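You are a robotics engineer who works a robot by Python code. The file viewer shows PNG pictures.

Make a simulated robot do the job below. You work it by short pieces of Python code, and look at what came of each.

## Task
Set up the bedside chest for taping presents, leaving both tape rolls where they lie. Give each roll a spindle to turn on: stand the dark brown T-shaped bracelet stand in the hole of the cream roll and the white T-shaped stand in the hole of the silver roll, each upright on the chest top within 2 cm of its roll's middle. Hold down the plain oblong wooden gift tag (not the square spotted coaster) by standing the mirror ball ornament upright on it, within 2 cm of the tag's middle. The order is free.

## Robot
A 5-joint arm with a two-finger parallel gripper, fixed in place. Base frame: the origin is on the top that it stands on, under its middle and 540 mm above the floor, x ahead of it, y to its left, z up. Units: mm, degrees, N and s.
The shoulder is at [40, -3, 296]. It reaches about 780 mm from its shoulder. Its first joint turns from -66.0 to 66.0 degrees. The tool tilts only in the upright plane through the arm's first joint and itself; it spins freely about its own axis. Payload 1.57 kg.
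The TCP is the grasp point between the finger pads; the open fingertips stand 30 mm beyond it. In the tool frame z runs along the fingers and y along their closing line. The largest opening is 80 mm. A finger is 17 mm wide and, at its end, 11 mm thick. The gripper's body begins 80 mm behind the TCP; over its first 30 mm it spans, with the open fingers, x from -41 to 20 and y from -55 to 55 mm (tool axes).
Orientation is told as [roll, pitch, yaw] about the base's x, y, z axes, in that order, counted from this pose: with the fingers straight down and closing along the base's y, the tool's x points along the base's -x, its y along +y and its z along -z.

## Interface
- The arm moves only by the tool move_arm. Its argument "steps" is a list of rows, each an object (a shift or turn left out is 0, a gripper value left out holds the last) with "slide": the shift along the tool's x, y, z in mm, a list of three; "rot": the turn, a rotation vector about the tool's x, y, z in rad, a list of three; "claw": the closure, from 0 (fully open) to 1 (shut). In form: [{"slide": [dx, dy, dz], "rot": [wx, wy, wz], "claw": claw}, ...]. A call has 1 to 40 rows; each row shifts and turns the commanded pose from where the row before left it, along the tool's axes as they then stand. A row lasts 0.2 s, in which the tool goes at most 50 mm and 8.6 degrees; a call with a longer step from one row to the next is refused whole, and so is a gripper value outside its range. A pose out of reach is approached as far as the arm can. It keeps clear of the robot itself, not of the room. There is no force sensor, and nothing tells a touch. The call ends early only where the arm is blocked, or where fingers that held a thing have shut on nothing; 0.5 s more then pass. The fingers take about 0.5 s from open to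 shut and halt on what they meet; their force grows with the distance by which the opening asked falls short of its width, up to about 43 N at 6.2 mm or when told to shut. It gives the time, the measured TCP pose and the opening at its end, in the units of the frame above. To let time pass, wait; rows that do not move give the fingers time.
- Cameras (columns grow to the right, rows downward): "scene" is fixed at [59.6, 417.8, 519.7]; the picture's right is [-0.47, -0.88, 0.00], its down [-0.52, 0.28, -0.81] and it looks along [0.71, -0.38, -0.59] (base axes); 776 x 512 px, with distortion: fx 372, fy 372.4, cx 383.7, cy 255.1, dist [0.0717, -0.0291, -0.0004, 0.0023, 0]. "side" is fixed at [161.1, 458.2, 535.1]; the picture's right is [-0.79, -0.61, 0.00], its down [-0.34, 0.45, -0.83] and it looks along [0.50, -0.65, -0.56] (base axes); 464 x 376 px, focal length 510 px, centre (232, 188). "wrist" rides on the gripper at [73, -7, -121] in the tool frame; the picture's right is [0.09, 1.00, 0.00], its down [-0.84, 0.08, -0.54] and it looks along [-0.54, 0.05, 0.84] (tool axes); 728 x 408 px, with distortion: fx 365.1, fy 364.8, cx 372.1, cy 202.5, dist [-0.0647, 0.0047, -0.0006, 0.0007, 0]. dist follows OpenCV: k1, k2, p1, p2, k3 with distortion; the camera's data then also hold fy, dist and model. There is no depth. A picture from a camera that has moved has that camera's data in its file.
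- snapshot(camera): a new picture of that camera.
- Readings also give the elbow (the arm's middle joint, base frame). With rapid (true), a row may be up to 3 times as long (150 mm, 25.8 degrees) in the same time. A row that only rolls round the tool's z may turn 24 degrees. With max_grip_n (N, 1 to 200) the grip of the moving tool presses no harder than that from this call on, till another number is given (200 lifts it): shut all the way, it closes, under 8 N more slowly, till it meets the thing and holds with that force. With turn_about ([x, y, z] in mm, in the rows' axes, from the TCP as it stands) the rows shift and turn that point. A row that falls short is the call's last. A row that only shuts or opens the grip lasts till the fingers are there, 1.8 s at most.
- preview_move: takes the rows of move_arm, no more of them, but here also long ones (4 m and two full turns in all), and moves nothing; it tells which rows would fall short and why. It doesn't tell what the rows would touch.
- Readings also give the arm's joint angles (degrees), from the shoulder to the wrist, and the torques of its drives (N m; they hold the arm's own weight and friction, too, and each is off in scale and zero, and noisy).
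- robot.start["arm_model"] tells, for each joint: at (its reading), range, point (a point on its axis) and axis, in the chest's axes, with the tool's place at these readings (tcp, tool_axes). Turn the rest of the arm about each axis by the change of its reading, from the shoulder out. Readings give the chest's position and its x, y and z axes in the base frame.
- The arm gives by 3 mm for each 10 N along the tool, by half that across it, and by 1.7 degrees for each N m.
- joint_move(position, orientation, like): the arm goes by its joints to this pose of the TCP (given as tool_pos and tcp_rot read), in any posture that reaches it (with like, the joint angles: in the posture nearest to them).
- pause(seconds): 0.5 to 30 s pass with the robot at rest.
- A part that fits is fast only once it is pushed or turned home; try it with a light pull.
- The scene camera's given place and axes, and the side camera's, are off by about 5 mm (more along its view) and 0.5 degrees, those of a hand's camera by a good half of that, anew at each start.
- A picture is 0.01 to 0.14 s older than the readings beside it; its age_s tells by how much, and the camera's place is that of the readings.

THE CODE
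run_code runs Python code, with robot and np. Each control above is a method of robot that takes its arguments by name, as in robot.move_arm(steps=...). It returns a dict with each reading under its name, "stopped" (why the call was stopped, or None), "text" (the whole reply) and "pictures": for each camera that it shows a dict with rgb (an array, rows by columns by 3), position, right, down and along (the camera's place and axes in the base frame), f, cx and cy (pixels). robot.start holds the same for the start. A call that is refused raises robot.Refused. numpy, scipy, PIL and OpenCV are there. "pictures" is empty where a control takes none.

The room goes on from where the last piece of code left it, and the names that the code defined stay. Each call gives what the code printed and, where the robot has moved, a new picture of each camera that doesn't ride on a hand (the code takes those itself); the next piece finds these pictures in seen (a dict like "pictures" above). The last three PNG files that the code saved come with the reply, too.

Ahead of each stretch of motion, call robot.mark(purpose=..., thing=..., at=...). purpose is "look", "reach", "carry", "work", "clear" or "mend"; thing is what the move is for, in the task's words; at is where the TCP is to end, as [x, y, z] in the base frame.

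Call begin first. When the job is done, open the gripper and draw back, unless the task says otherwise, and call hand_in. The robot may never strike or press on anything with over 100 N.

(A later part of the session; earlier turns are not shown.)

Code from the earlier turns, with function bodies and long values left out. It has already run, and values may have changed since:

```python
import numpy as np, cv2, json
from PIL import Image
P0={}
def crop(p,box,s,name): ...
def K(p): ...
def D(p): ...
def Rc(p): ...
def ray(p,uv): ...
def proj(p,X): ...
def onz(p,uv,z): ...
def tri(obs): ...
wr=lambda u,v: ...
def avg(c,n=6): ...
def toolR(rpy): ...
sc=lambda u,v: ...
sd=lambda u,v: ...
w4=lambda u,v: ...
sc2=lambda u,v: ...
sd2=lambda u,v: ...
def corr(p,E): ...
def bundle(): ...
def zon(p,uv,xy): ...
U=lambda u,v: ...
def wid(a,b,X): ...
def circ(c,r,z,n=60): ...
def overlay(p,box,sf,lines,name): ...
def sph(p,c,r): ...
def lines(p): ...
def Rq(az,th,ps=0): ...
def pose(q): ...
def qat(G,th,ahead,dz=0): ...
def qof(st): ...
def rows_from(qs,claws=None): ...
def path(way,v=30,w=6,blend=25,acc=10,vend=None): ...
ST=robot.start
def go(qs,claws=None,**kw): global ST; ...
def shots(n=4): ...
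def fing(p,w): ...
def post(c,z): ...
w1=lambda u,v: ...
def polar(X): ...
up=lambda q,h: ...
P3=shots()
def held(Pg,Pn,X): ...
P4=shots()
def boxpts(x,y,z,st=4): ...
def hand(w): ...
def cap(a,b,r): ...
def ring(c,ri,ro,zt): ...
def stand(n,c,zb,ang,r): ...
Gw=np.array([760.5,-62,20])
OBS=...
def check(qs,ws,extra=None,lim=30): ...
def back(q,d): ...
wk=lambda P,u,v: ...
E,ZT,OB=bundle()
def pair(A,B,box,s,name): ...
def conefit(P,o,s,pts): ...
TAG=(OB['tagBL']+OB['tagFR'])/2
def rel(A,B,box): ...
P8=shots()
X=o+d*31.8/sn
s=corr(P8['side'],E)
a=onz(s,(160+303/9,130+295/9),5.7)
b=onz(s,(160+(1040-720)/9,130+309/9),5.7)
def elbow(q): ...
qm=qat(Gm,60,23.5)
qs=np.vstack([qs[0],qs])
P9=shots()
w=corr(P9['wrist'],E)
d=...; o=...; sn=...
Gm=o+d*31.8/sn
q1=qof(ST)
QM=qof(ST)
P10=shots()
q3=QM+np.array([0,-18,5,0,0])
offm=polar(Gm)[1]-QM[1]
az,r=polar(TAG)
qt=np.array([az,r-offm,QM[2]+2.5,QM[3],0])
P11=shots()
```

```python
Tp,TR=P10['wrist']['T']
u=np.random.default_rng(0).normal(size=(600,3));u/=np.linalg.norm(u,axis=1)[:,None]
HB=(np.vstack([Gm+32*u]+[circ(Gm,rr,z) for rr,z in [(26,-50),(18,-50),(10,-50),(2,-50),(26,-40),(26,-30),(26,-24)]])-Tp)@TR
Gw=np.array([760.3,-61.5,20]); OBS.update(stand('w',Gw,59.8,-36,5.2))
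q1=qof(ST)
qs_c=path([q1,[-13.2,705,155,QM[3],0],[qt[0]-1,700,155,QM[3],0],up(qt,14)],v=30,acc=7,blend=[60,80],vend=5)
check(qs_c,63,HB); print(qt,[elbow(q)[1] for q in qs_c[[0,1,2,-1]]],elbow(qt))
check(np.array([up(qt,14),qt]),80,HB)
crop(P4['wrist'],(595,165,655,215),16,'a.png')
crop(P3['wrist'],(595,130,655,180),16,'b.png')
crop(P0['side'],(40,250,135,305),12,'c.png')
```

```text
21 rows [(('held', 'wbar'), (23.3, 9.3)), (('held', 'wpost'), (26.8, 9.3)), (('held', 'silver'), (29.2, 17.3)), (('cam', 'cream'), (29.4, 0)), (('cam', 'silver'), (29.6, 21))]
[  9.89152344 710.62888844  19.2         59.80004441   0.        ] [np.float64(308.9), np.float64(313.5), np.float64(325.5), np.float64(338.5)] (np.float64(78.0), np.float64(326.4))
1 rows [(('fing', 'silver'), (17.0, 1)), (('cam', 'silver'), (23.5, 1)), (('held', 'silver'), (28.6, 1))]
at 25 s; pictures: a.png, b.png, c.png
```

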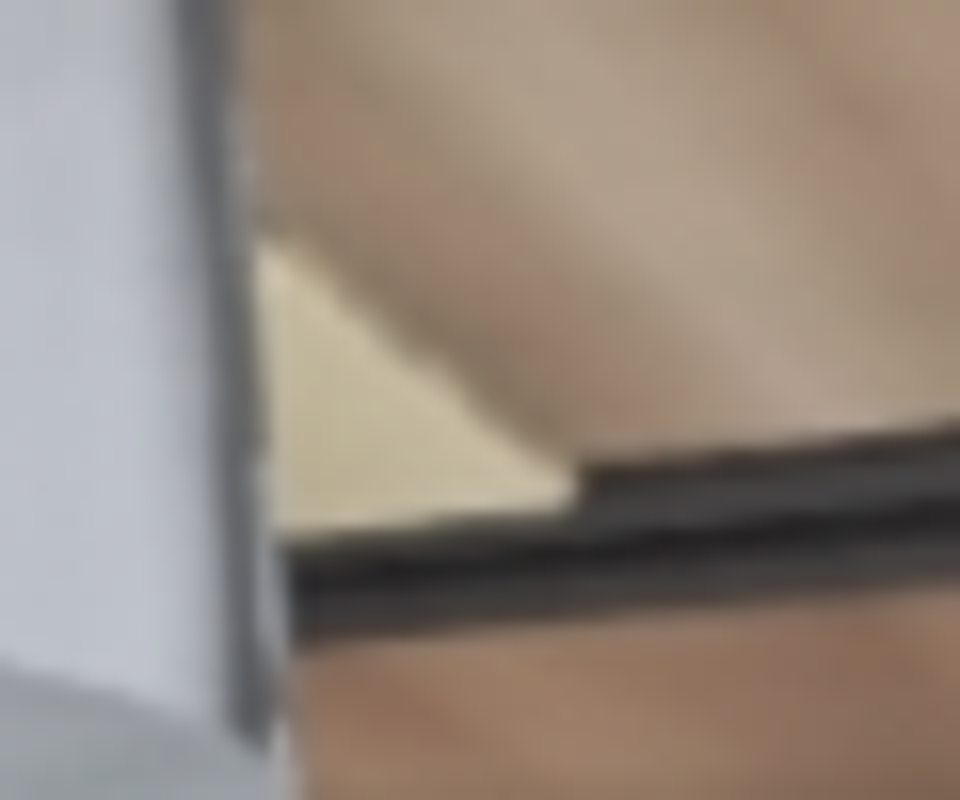

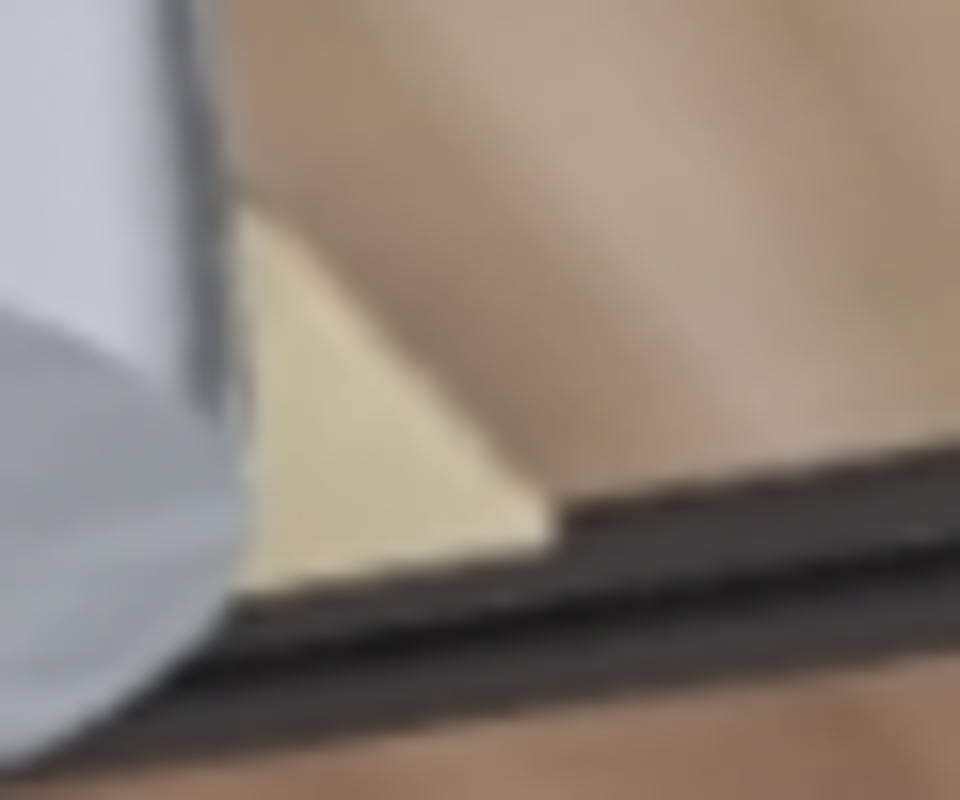

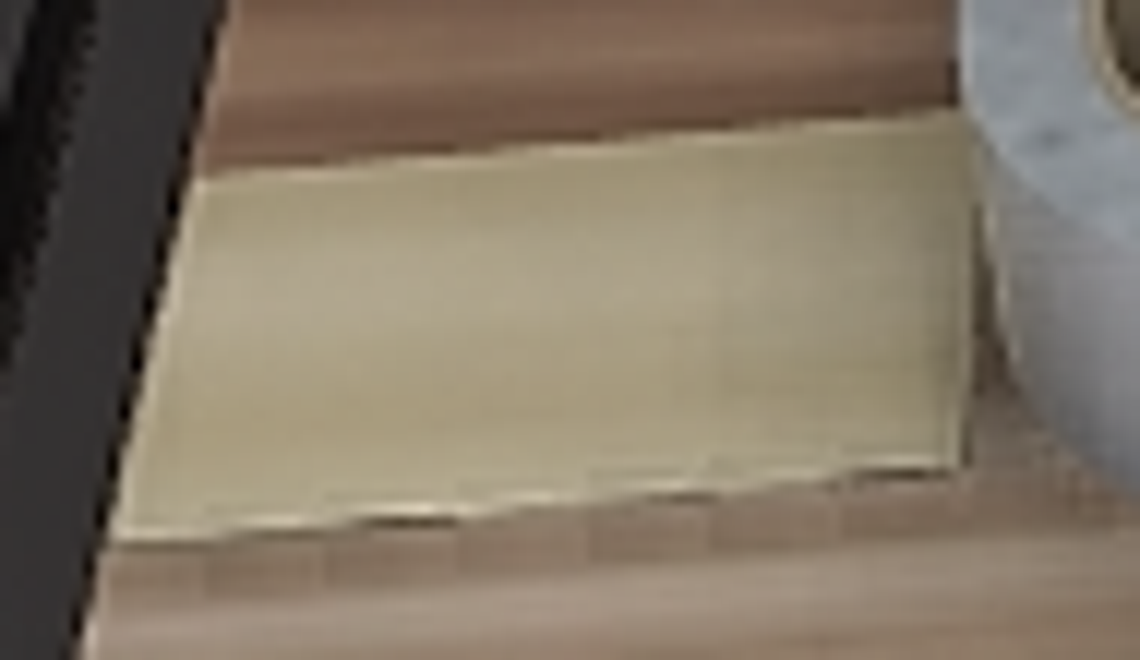

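```python
robot.mark(purpose='carry',thing='mirror ball ornament',at=pose(qt)[0].round(1).tolist())
go(qs_c)
P12=shots()
w=corr(P12['wrist'],E); s=corr(P12['side'],E)
c=held(P10,P12,Gm)[0]; print('ball',c,'tag',TAG)
TQ=np.array([OB['tagBL'],OB['tagFL'],OB['tagFR'],OB['tagFR']+OB['tagBL']-OB['tagFL'],OB['tagBL']])
L=[TQ,[TAG],circ(c,26,-47),held(P10,P12,circ(Gm,26,-50))]
overlay(w,(0,0,728,408),2,L,'c.png')
overlay(s,(20,160,220,330),6,L,'b.png')
crop(rel(P10['wrist'],P12['wrist'],None),(270,0,470,250),3,'a.png')
```

```text
time_s: 29.4
tool_pos: [700.2, 120.7, 32.3]
tcp_rot: [-0.1, -59.7, 10.0]
gripper_width: 63.2
joint angles: [-9.8, 75.1, 0.0, 60.3, 0.0, -15.1, -0.1]
joint torques: [0.23, -7.38, -0.02, -4.35, -0.01, -1.24, -0.11]
elbow: [290.9, 52.1, 340.3]
joints allow a turn about the tool's z of: [170.0, -170.0]
chest position: [-0.9, 0.1, 296.0]
chest axes: [[1.0, 0.0, 0.0], [0.0, 1.0, 0.0], [0.0, 0.0, 1.0]]
q [  9.78 710.53  32.3   59.7   -0.11] aim [  9.89 710.63  33.2   59.8    0.  ]
ball [719.04177666 124.7180828   20.94861003] tag [719.05191578 125.38503198 -48.04711999]
at 29 s; pictures: scene, side, c.png, b.png, a.png
```

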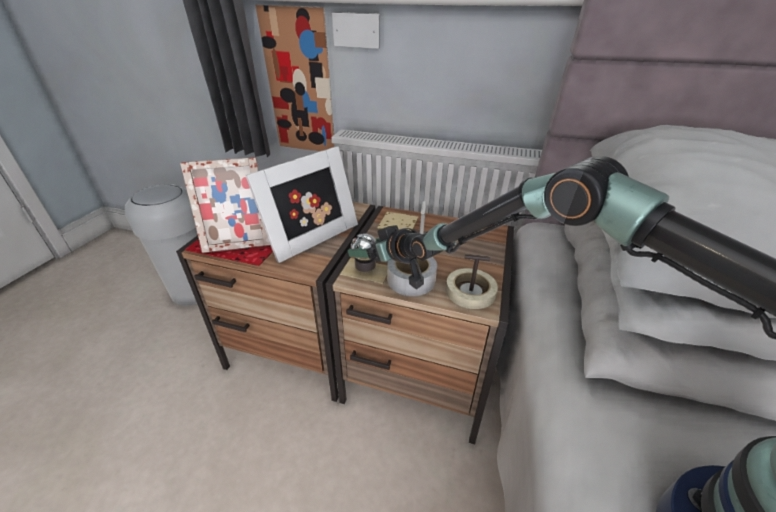

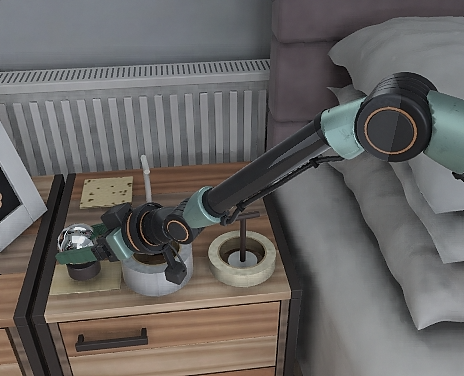

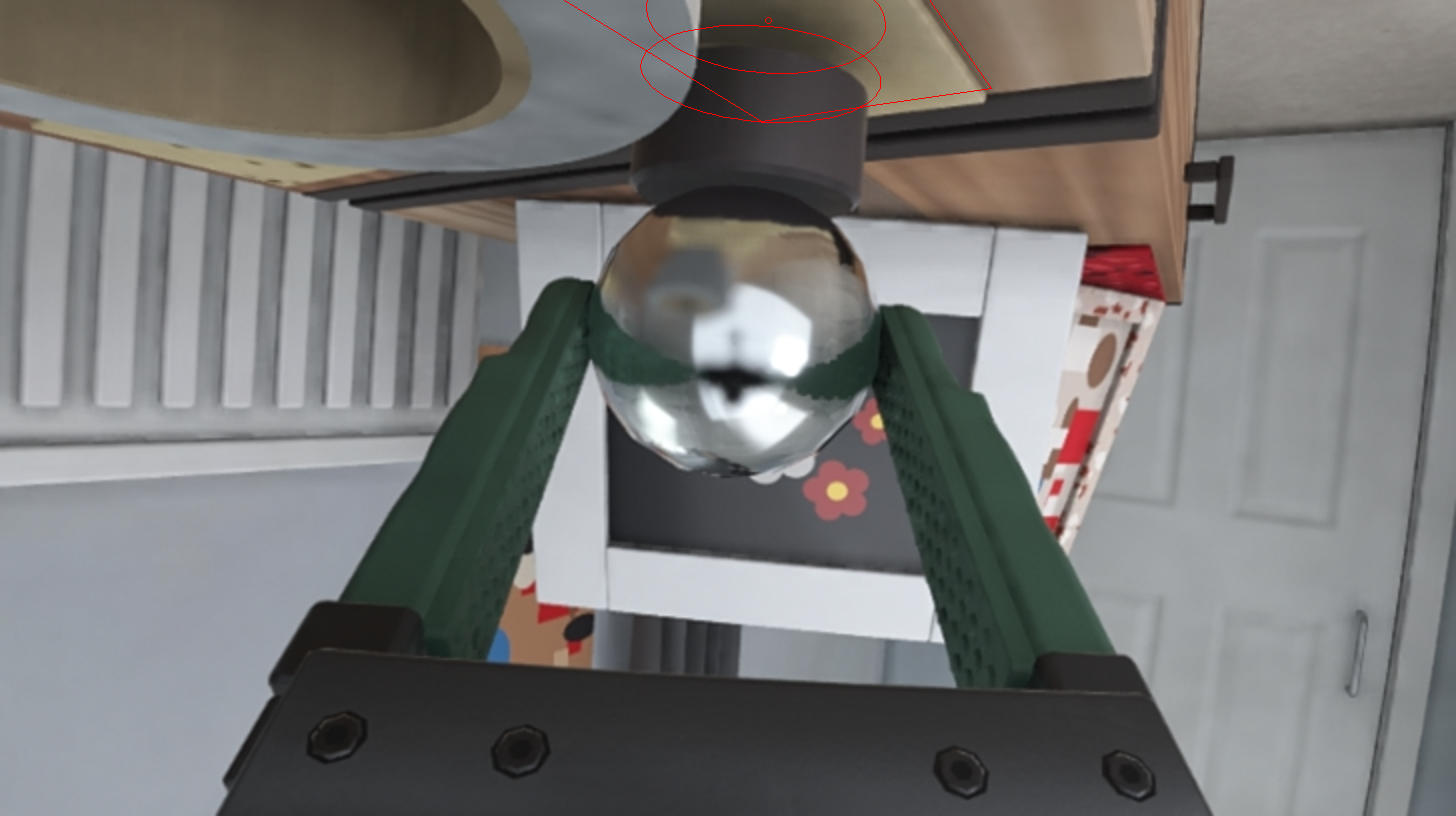

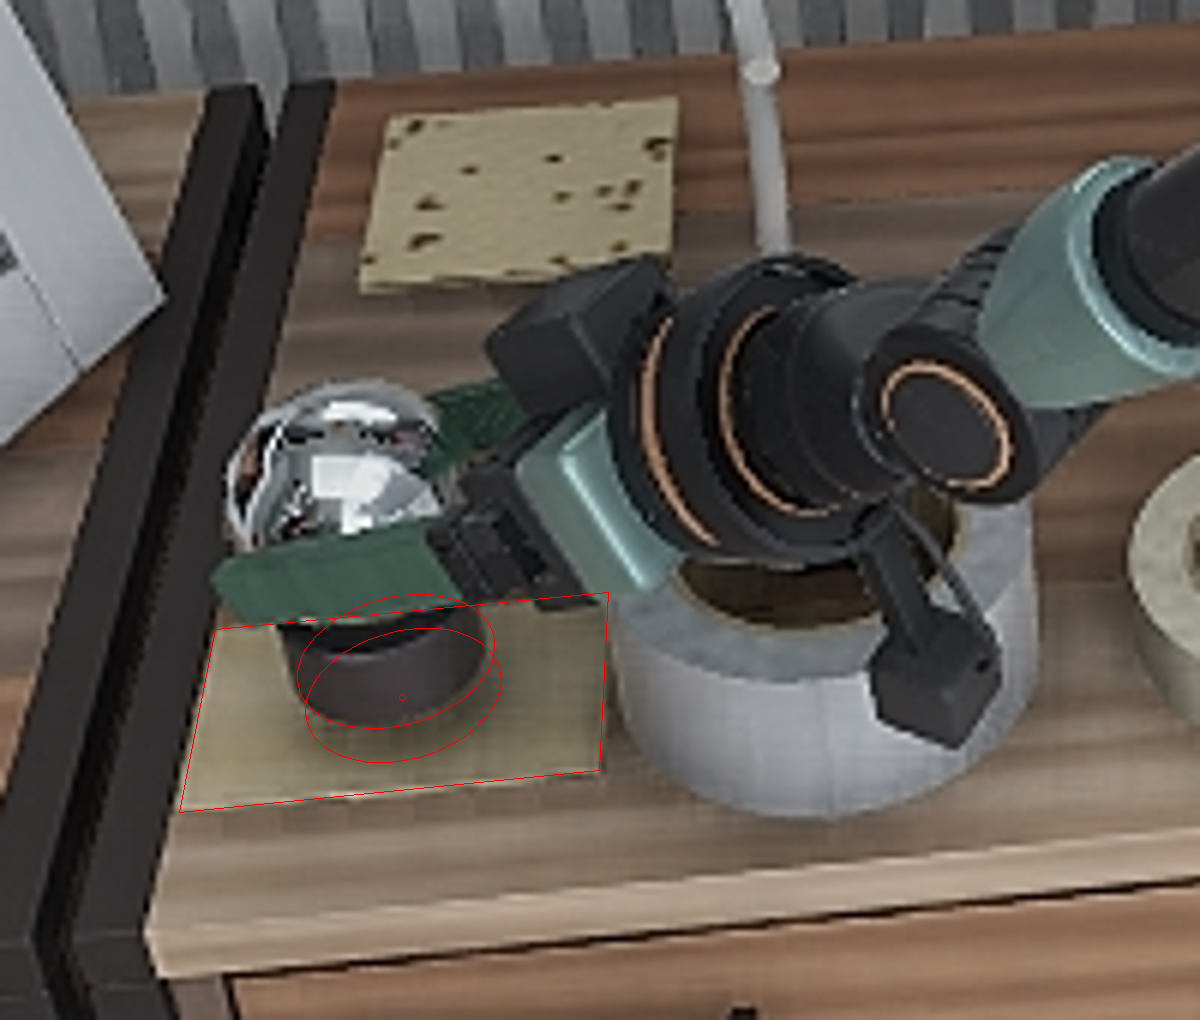

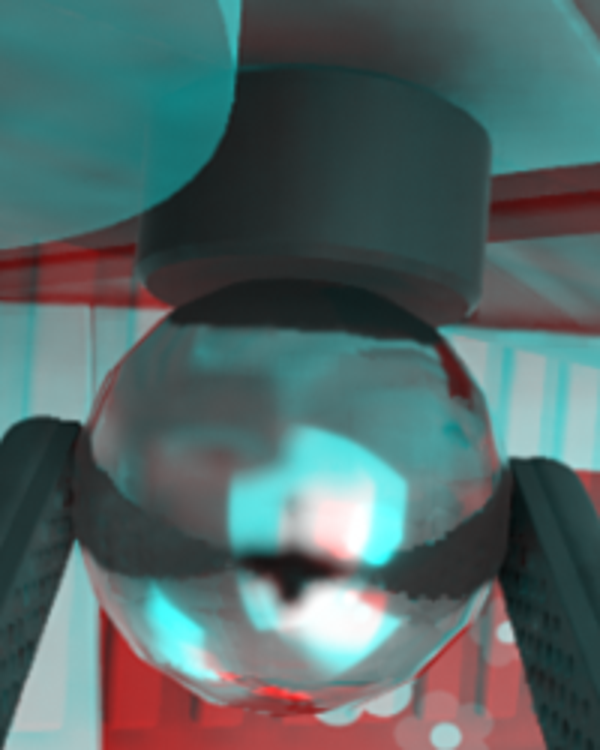

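```python
qt=np.array([9.85,709.5,QM[2]+2.6,QM[3],0])
robot.mark(purpose='carry',thing='mirror ball ornament',at=pose(qt)[0].round(1).tolist())
go(path([qof(ST),qt],v=8,acc=5,vend=1.5))
P13=shots()
crop(P13['wrist'],(0,0,728,408),2,'c.png')
crop(P13['side'],(20,160,220,330),5,'b.png')
crop(rel(P12['wrist'],P13['wrist'],None),(270,0,470,250),3,'a.png')
```

```text
time_s: 30.6
tool_pos: [699.2, 120.8, 21.4]
tcp_rot: [0.0, -59.8, 10.0]
gripper_width: 63.2
joint angles: [-9.9, 77.3, 0.0, 58.7, 0.0, -15.7, 0.0]
joint torques: [-0.67, -6.75, 0.08, -3.19, -0.01, -0.81, -0.04]
elbow: [293.0, 51.7, 329.8]
joints allow a turn about the tool's z of: [170.0, -170.0]
chest position: [-0.9, 0.1, 296.0]
chest axes: [[1.0, 0.0, 0.0], [0.0, 1.0, 0.0], [0.0, 0.0, 1.0]]
q [  9.8  709.56  21.4   59.8   -0.1 ] aim [  9.85 709.5   19.3   59.8    0.  ]
at 31 s; pictures: scene, side, c.png, b.png, a.png
```

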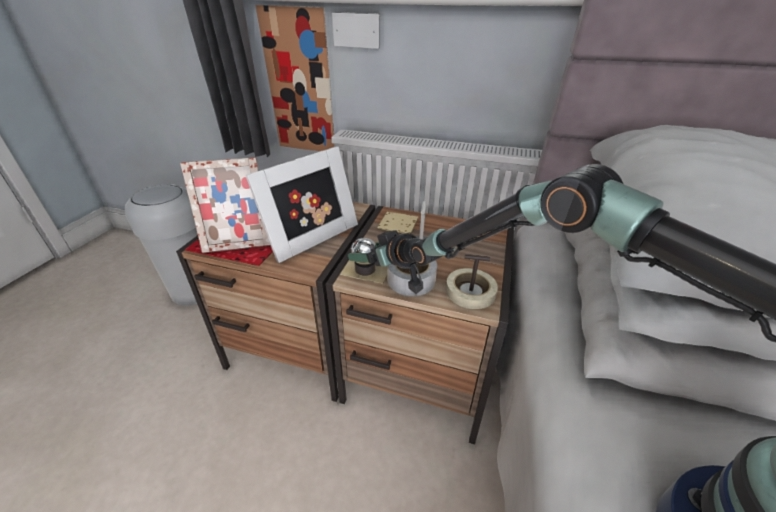

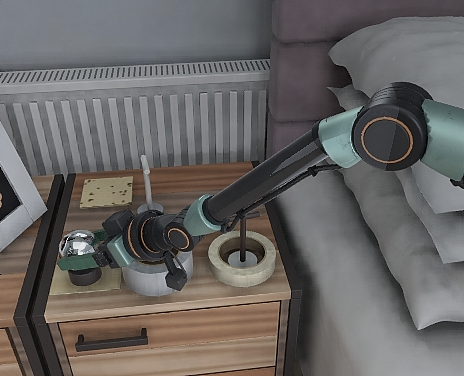

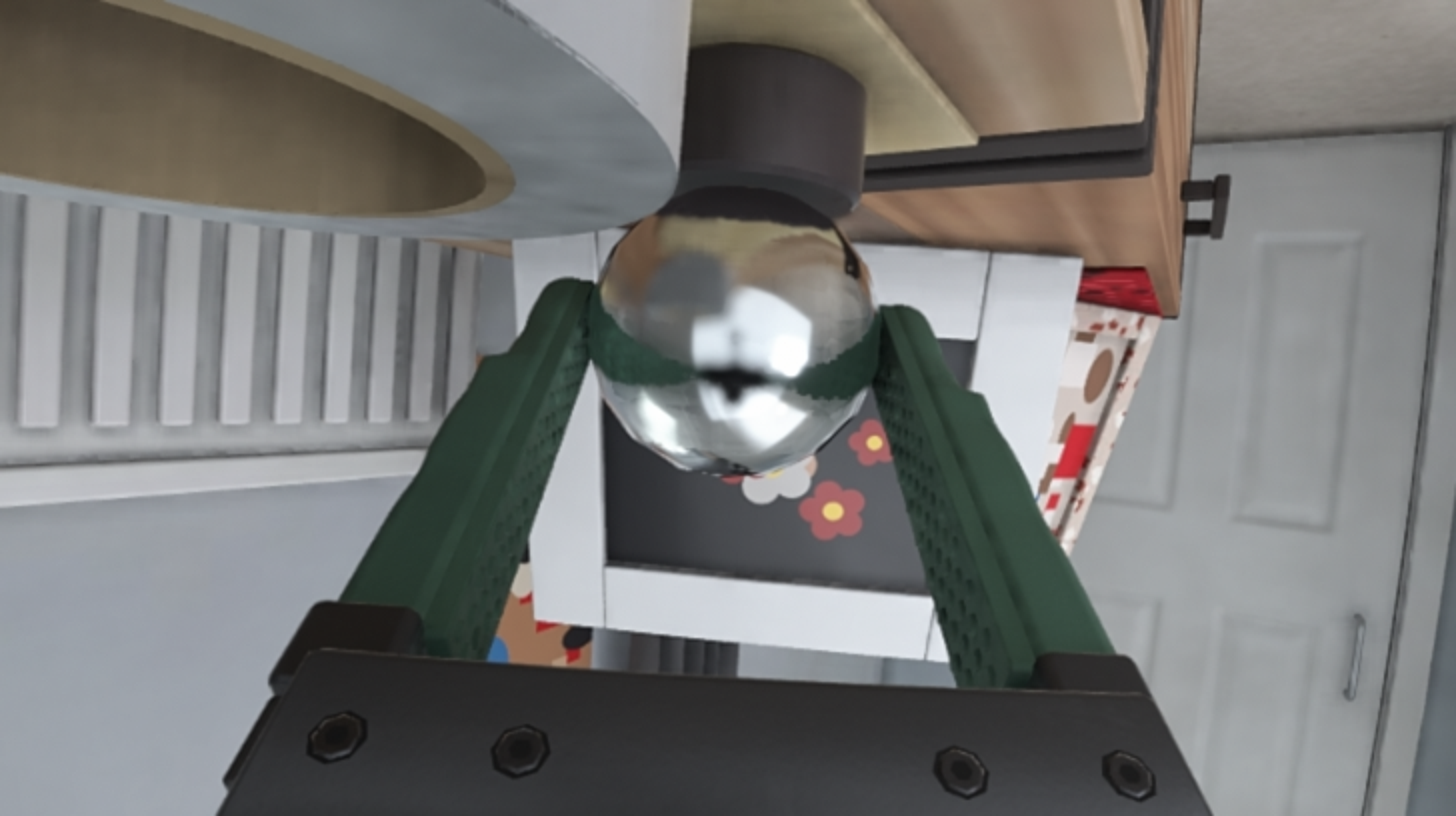

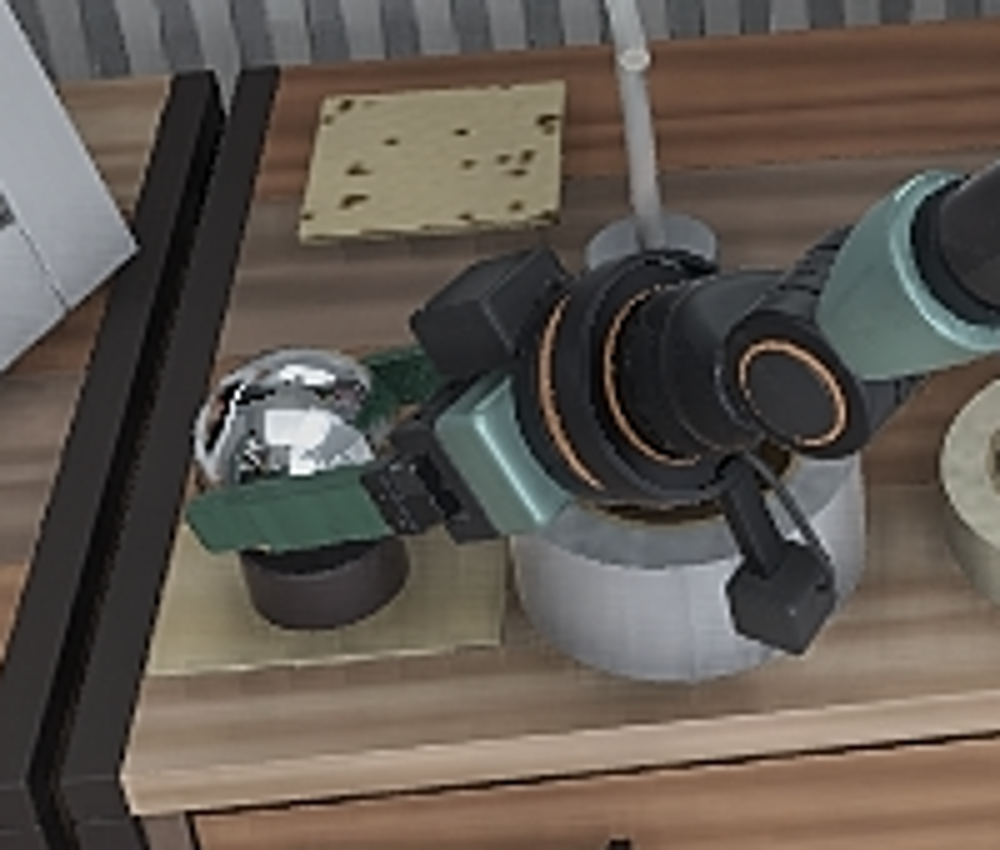

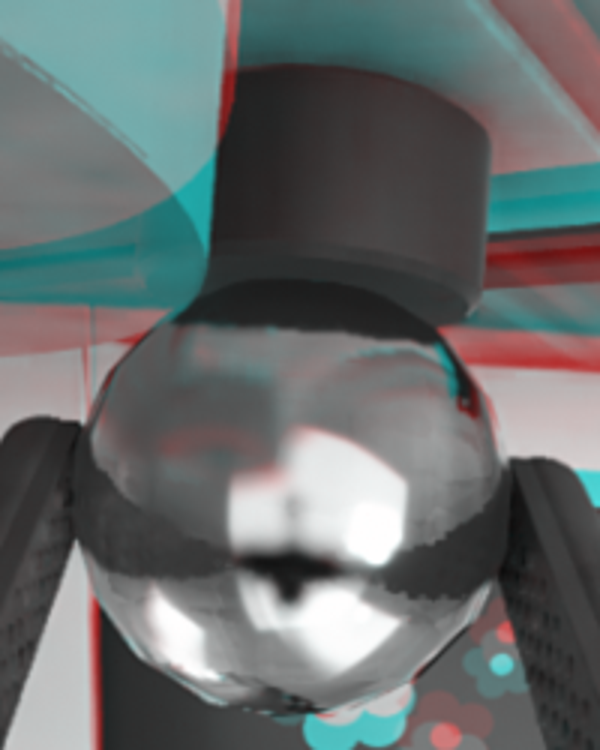

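```python
Bc=held(P10,P13,Gm)[0]; print(Bc)
OBS['ball']=cap(Bc,Bc,32);OBS['ballbase']=ring(Bc,-1,26,-19)
Gw=np.array([760.0,-61.5,21])
qw=qat(Gw,60,15); print(qw,elbow(qw))
q1=qof(ST); qc=q1+np.array([0,-6,60,0,0])
qs_a=path([q1,qc],v=26,acc=11); check(qs_a,80)
qs_b=path([qc,[6,712,122,60,0],up(qw,92),up(qw,62)],v=34,acc=11,blend=[30,28])
n=len(qs_b)-1; ws=np.linspace(80,62,n+1); check(qs_b,ws)
check(path([up(qw,62),qw]),62); check(np.array([qw,qw]),[62,10.4])
```

```text
[718.05343825 124.85974833  10.08284926]
[ -4.62635424 749.49388108  28.5         60.           0.        ] (np.float64(87.9), np.float64(281.9))
5 rows [(('fing', 'ball'), (7.2, 0)), (('fing', 'silver'), (18.3, 0)), (('fing', 'ballbase'), (22.3, 0)), (('cam', 'silver'), (24.7, 0))]
10 rows [(('fing', 'wbar'), (18.4, 10)), (('fing', 'wpost'), (27.8, 10))]
5 rows [(('cam', 'bbar'), (7.7, 2.7)), (('fing', 'wbar'), (12.5, 2.3)), (('cam', 'bpost'), (21.3, 5)), (('fing', 'wpost'), (25.8, 5)), (('cam', 'cream'), (26.4, 5))]
1 rows [(('fing', 'wpost'), (-0.0, 1)), (('fing', 'wbar'), (7.2, 0.7)), (('cam', 'bbar'), (17.7, 0)), (('cam', 'bpost'), (21.3, 1)), (('cam', 'cream'), (26.4, 1))]
at 31 s; pictures: none, as the robot has not moved
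```

```python
robot.mark(purpose='clear',thing='mirror ball ornament',at=pose(qc)[0].round(1).tolist())
qs=np.vstack([qs_a[0],qs_a]); go(qs,claws=[0.0]+[None]*(len(qs)-2))
out=np.array([0,7,0,0,0])
qs_b=path([qof(ST),[6,712,122,60,0],up(qw,92)+out,up(qw,62)+out],v=34,acc=11,blend=[30,28])
n=len(qs_b)-1; ws=np.linspace(80,62,n+1)
robot.mark(purpose='reach',thing='white T-shaped stand',at=pose(qw)[0].round(1).tolist())
go(qs_b,claws=1-ws[1:]/80)
P14=shots()
w=corr(P14['wrist'],E); s=corr(P14['side'],E)
def bar(c,z,ang):
    d=25.5*np.array([np.cos(np.radians(ang)),np.sin(np.radians(ang)),0]);m=np.array([c[0],c[1],z]);return np.array([m-d,m+d])
L=[circ(Gw,25.5,-43),post(Gw,60),bar(Gw,59.8,-36)]
overlay(w,(0,0,728,408),2,L+fing(w,62),'c.png')
overlay(s,(30,100,310,320),5,L+[post([536.8,-55.8],49.6),bar([536.8,-55.8],49.6,53),TQ,circ(TAG,26,-47)],'b.png')
```

```text
time_s: 32.5
tool_pos: [691.3, 119.3, 79.5]
tcp_rot: [0.0, -59.7, 10.0]
gripper_width: 80.0
joint angles: [-9.9, 65.1, 0.0, 69.3, 0.0, -14.2, 0.0]
joint torques: [-0.15, -6.46, 0.05, -3.81, -0.02, -1.01, -0.05]
elbow: [277.4, 50.2, 381.3]
joints allow a turn about the tool's z of: [170.0, -170.0]
chest position: [-0.9, 0.1, 296.0]
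chest axes: [[1.0, 0.0, 0.0], [0.0, 1.0, 0.0], [0.0, 0.0, 1.0]]
q [  9.79 701.52  79.5   59.7   -0.11] aim [  9.8  703.56  81.4   59.8   -0.1 ]
time_s: 35.1
tool_pos: [755.8, -61.4, 89.5]
tcp_rot: [0.3, -60.1, -4.9]
gripper_width: 61.0
joint angles: [4.6, 78.1, 0.0, 41.7, 0.0, 0.0, 0.2]
joint torques: [-0.15, -7.76, 0.07, -3.79, -0.01, -0.86, -0.06]
elbow: [295.0, -24.0, 326.3]
joints allow a turn about the tool's z of: [170.0, -170.0]
chest position: [-0.9, 0.1, 296.0]
chest axes: [[1.0, 0.0, 0.0], [0.0, 1.0, 0.0], [0.0, 0.0, 1.0]]
q [ -4.64 758.29  89.5   60.1    0.13] aim [ -4.63 756.49  90.5   60.     0.  ]
at 35 s; pictures: scene, side, c.png, b.png
```

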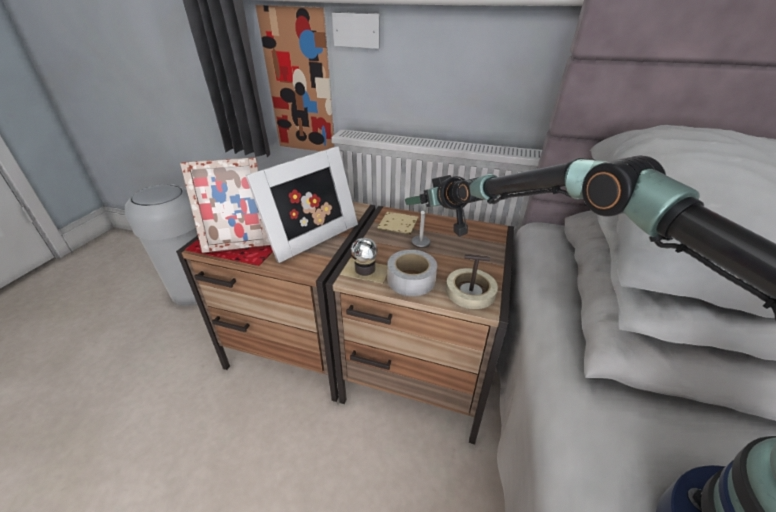

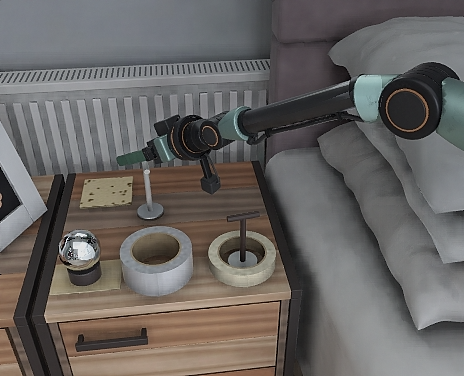

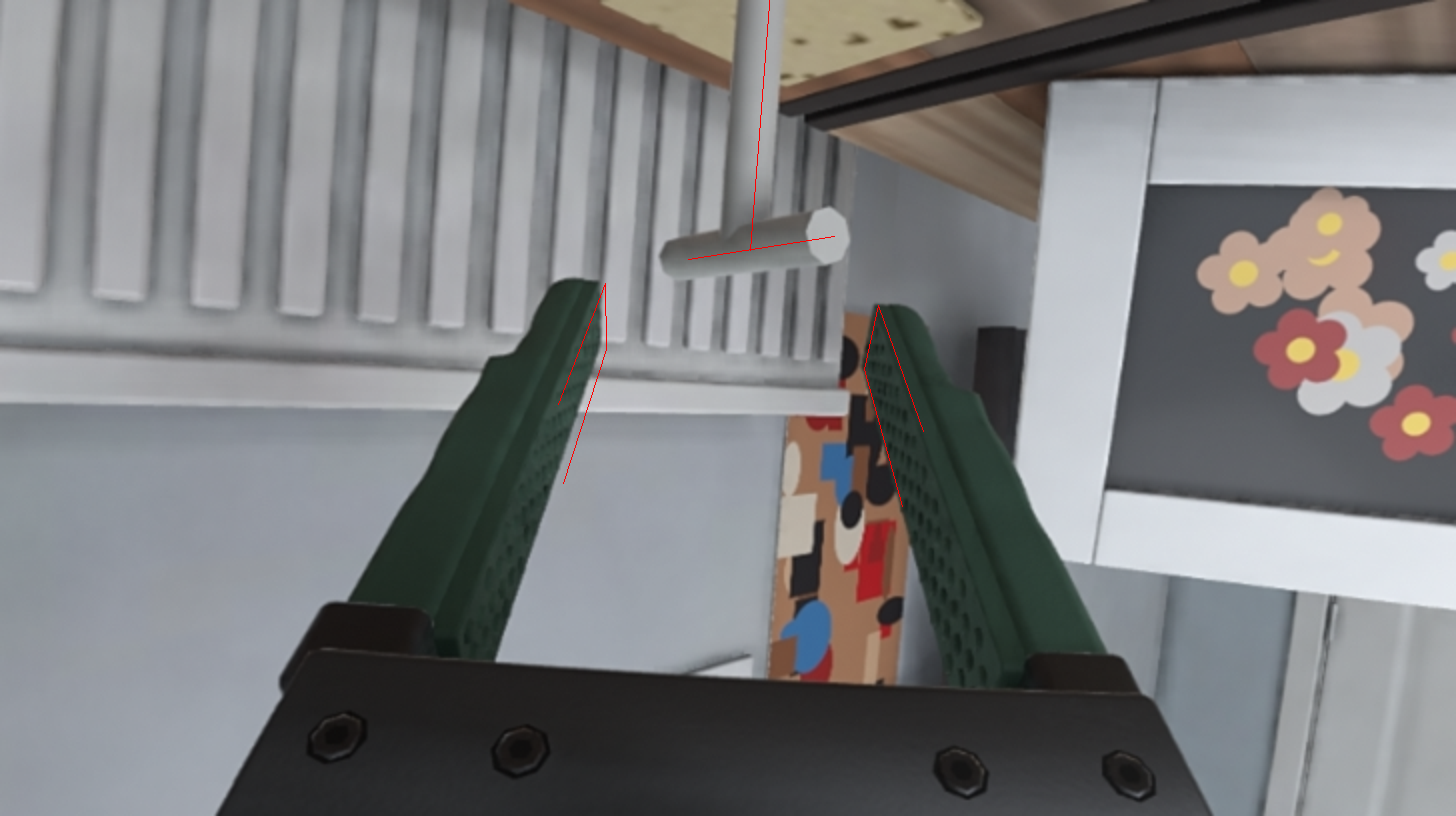

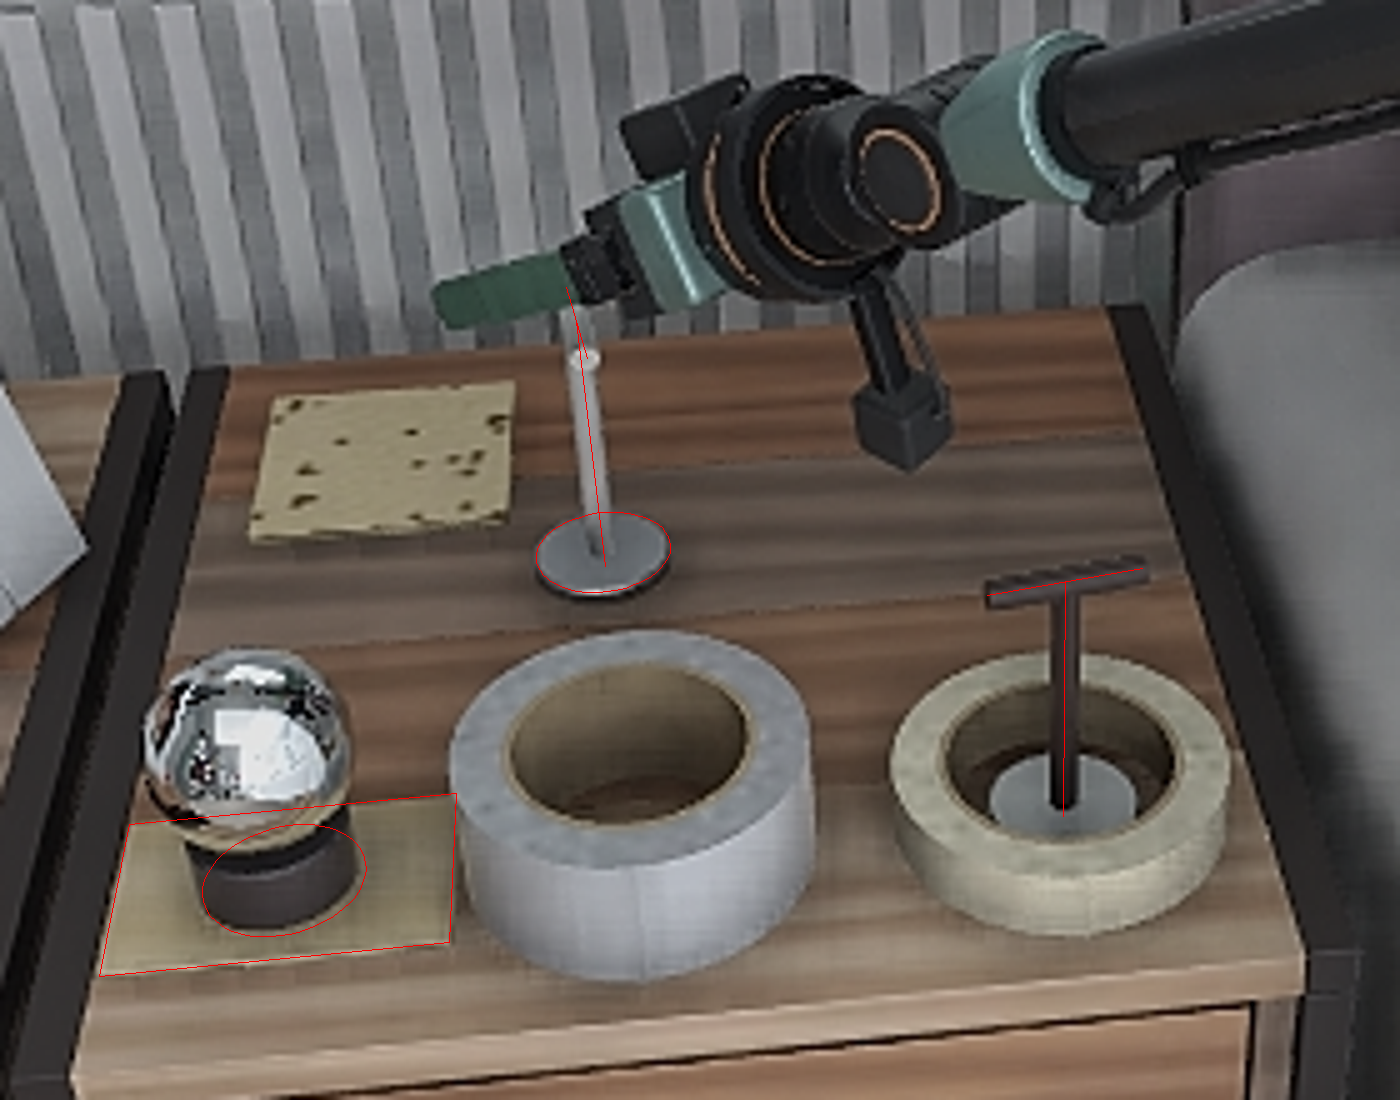

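```python
Gw=np.array([760.0,-62.0,21]); qw=qat(Gw,60,15.5)
qs=path([qof(ST),up(qw,28)+np.array([0,6,0,0,0]),qw],v=16,acc=8,blend=15,vend=2.5)
check(qs,61); print([elbow(q)[1] for q in qs])
robot.mark(purpose='reach',thing='white T-shaped stand',at=pose(qw)[0].round(1).tolist())
n=len(qs)-1
go(np.vstack([qs,qs[-1]]),claws=[None]*n+[1.0],max_grip_n=22)
QW=qof(ST)
P15=shots()
w=corr(P15['wrist'],E); s=corr(P15['side'],E)
L=[circ(Gw,25.5,-43),post(Gw,60),bar(Gw,59.8,-36)]
overlay(w,(0,0,728,408),2,L,'c.png')
overlay(s,(30,100,310,320),5,L,'b.png')
d=np.abs(P15['scene']['rgb'].astype(float)-P14['scene']['rgb']).mean(2)
Image.fromarray(np.clip(d*10,0,255).astype(np.uint8)).save('a.png')
```

```text
8 rows [(('fing', 'wbar'), (11.6, 5)), (('cam', 'bbar'), (12.6, 3.7)), (('cam', 'bpost'), (20.9, 8)), (('fing', 'wpost'), (24.8, 8)), (('cam', 'cream'), (26.6, 8))]
[np.float64(323.4), np.float64(320.7), np.float64(312.5), np.float64(303.0), np.float64(295.7), np.float64(290.3), np.float64(286.4), np.float64(283.9), np.float64(283.0)]
time_s: 39.6
tool_pos: [746.0, -58.2, 29.5]
tcp_rot: [0.4, -60.1, -4.9]
gripper_width: 8.7
joint angles: [4.5, 86.9, 0.0, 37.5, 0.0, -4.4, 0.2]
joint torques: [-0.35, -7.35, 0.09, -3.79, -0.01, -0.92, -0.08]
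elbow: [299.2, -25.0, 286.0]
joints allow a turn about the tool's z of: [170.0, -170.0]
chest position: [-0.9, 0.1, 296.0]
chest axes: [[1.0, 0.0, 0.0], [0.0, 1.0, 0.0], [0.0, 0.0, 1.0]]
q [ -4.46 748.27  29.5   60.1    0.22] aim [ -4.66 749.1   28.75  60.     0.  ]
at 40 s; pictures: scene, side, c.png, b.png, a.png
```

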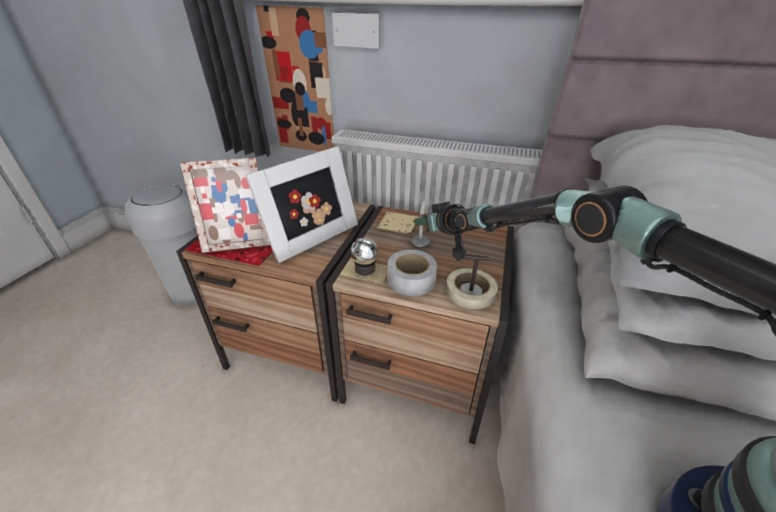

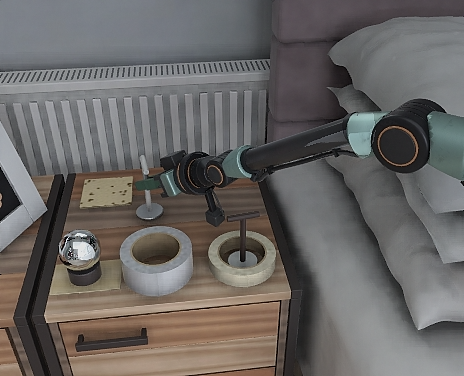

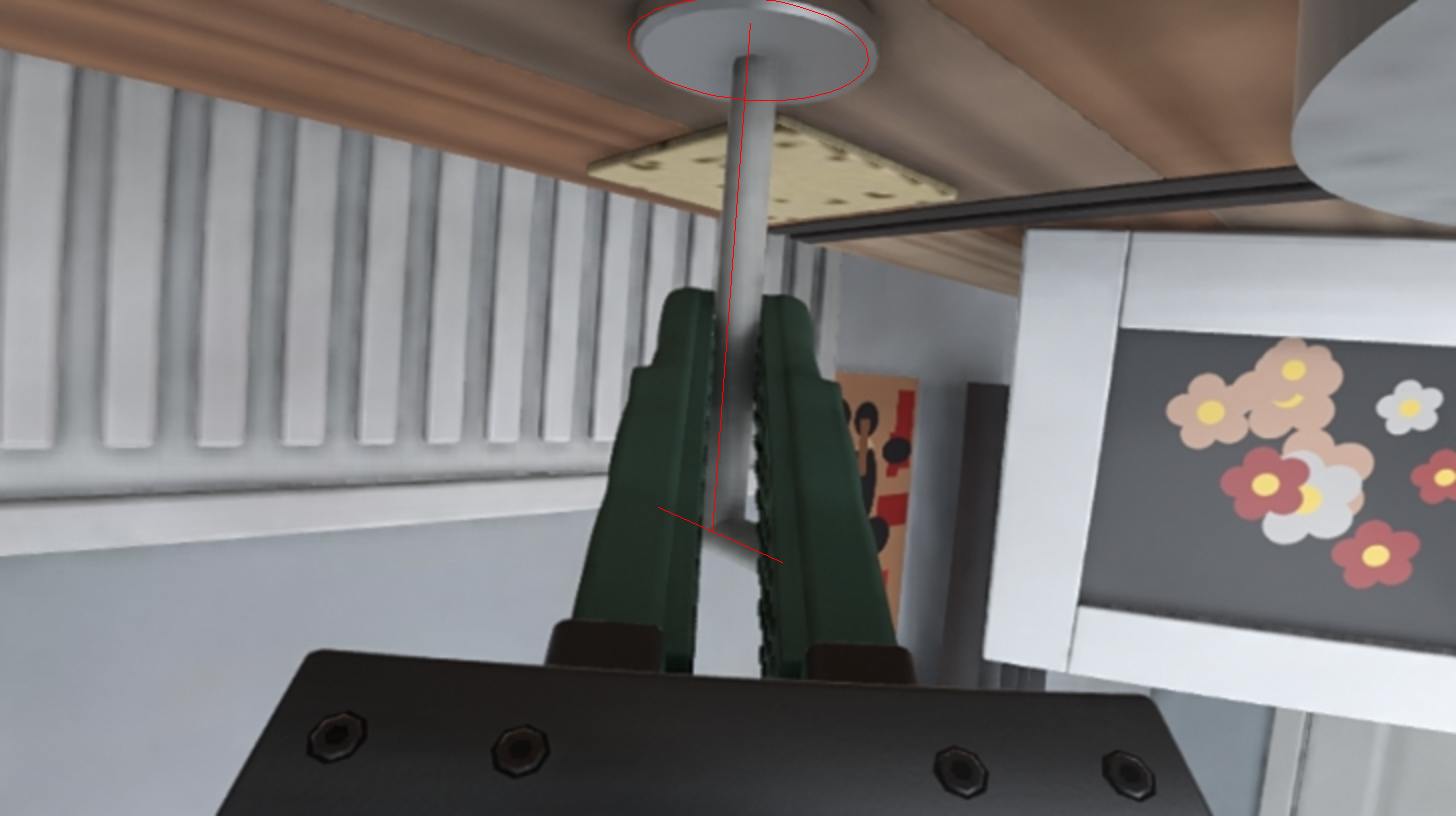

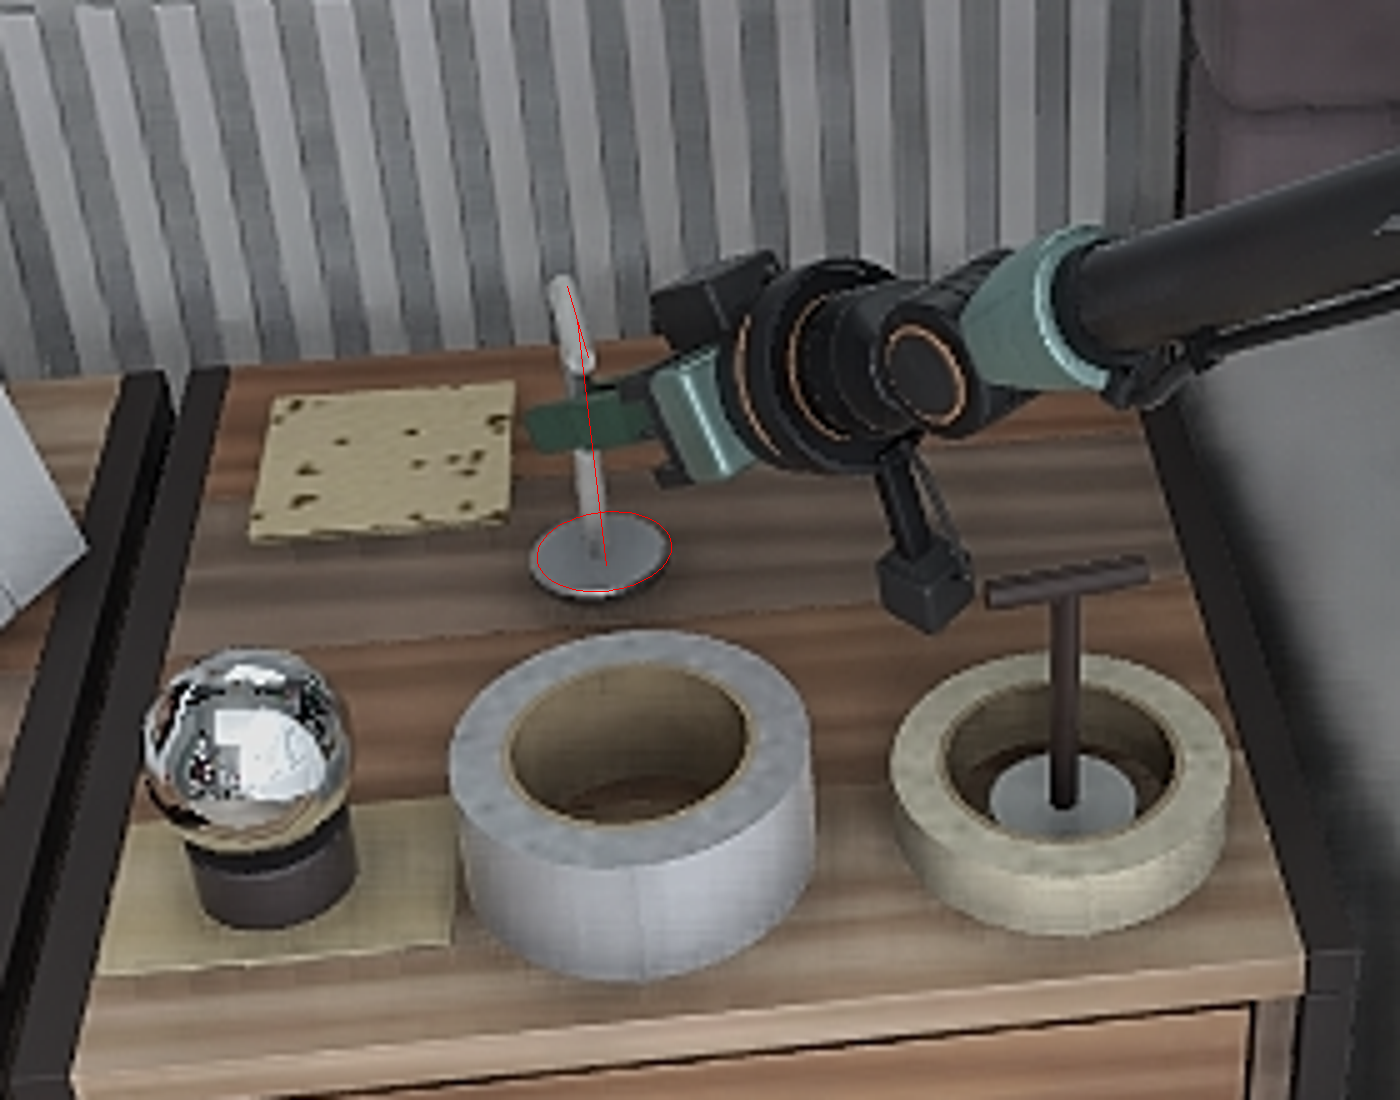

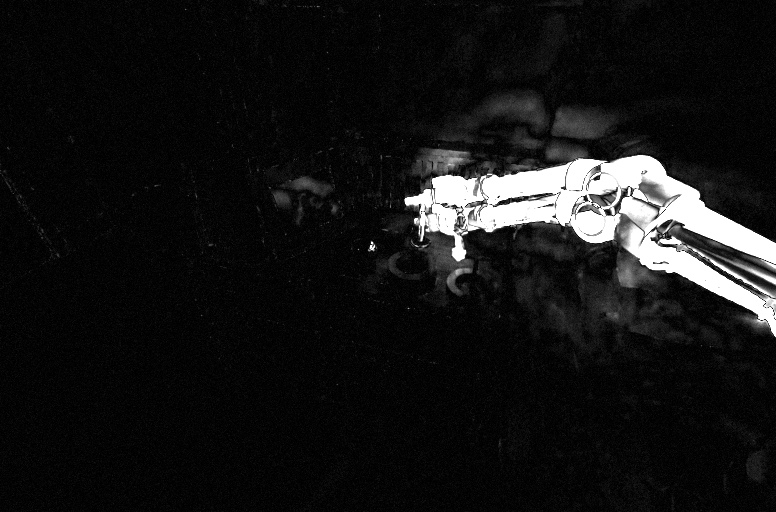

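```python
for k in ('wpost','wbar','wfoot'): OBS.pop(k)
Gw2=np.array([760.5,-59.6,21])
Tp,TR=P15['wrist']['T']
seg=lambda a:np.linspace(a[0],a[1],20)
HW=(np.vstack([circ(Gw2,rr,z) for rr,z in [(26.5,-50),(18,-50),(9,-50),(26.5,-43)]]+[seg(post(Gw2,60)),seg(bar(Gw2,60,-36))])-Tp)@TR
offw=polar(Gw2)[1]-QW[1]
az,r=polar(OB['silver']); qsv=np.array([az,r-offw,QW[2],QW[3],0]); print(qsv)
qs_c=path([QW,QW+np.array([0.3,7,92,0,0]),up(qsv,92),up(qsv,60)],v=28,acc=9,blend=[45,26],vend=6)
check(qs_c,9,HW); print([elbow(q)[1] for q in qs_c[:5]])
check(path([up(qsv,60),qsv]),9,HW)
```

```text
[  3.84272311 624.46742803  29.5         60.10080099   0.        ]
14 rows [(('cam', 'bbar'), (8.9, 2.3)), (('held', 'silver'), (15.9, 14)), (('cam', 'bpost'), (20.0, 0)), (('cam', 'cream'), (26.9, 0))]
[np.float64(285.5), np.float64(289.4), np.float64(300.0), np.float64(315.7), np.float64(335.5)]
5 rows [(('held', 'silver'), (11.1, 5)), (('body', 'bbar'), (11.3, 5)), (('fing', 'silver'), (21.8, 5))]
at 40 s; pictures: none, as the robot has not moved
```

```python
qs_c=path([QW,QW+np.array([0,7,28,0,0]),QW+np.array([0.3,7,92,0,0]),up(qsv,92),up(qsv,60)],v=28,acc=9,blend=[12,32,26],vend=6)
check(qs_c,9,HW)
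robot.mark(purpose='carry',thing='white T-shaped stand',at=pose(qsv)[0].round(1).tolist())
go(qs_c)
P16=shots()
w=corr(P16['wrist'],E); s=corr(P16['side'],E)
print(held(P15,P16,[Gw2[0],Gw2[1],-50]),OB['silver'])
L=[held(P15,P16,circ(Gw2,26,-43)),held(P15,P16,post(Gw2,60)),circ(OB['silver'],38,OB['silver'][2]),circ(OB['silver'],57.3,OB['silver'][2])]
overlay(w,(0,0,728,408),2,L,'c.png')
overlay(s,(30,100,310,320),5,L,'b.png')
```

```text
14 rows [(('cam', 'bbar'), (11.9, 2.3)), (('held', 'silver'), (15.9, 14)), (('cam', 'bpost'), (20.0, 0)), (('cam', 'cream'), (26.9, 0))]
time_s: 42.7
tool_pos: [624.2, 41.4, 88.2]
tcp_rot: [-0.3, -60.2, 4.2]
gripper_width: 8.7
joint angles: [-3.8, 51.6, 0.0, 95.9, 0.0, -27.7, -0.2]
joint torques: [-0.14, -6.09, -0.01, -3.44, -0.03, -1.05, -0.03]
elbow: [256.6, 15.4, 437.6]
joints allow a turn about the tool's z of: [170.0, -170.0]
chest position: [-0.9, 0.1, 296.0]
chest axes: [[1.0, 0.0, 0.0], [0.0, 1.0, 0.0], [0.0, 0.0, 1.0]]
q [  3.79 625.57  88.2   60.2   -0.2 ] aim [  3.84 624.47  89.5   60.1    0.  ]
[[638.91900879  41.68400001   8.72843198]] [637.59575008  42.8266131   -2.06477964]
at 43 s; pictures: scene, side, c.png, b.png
```

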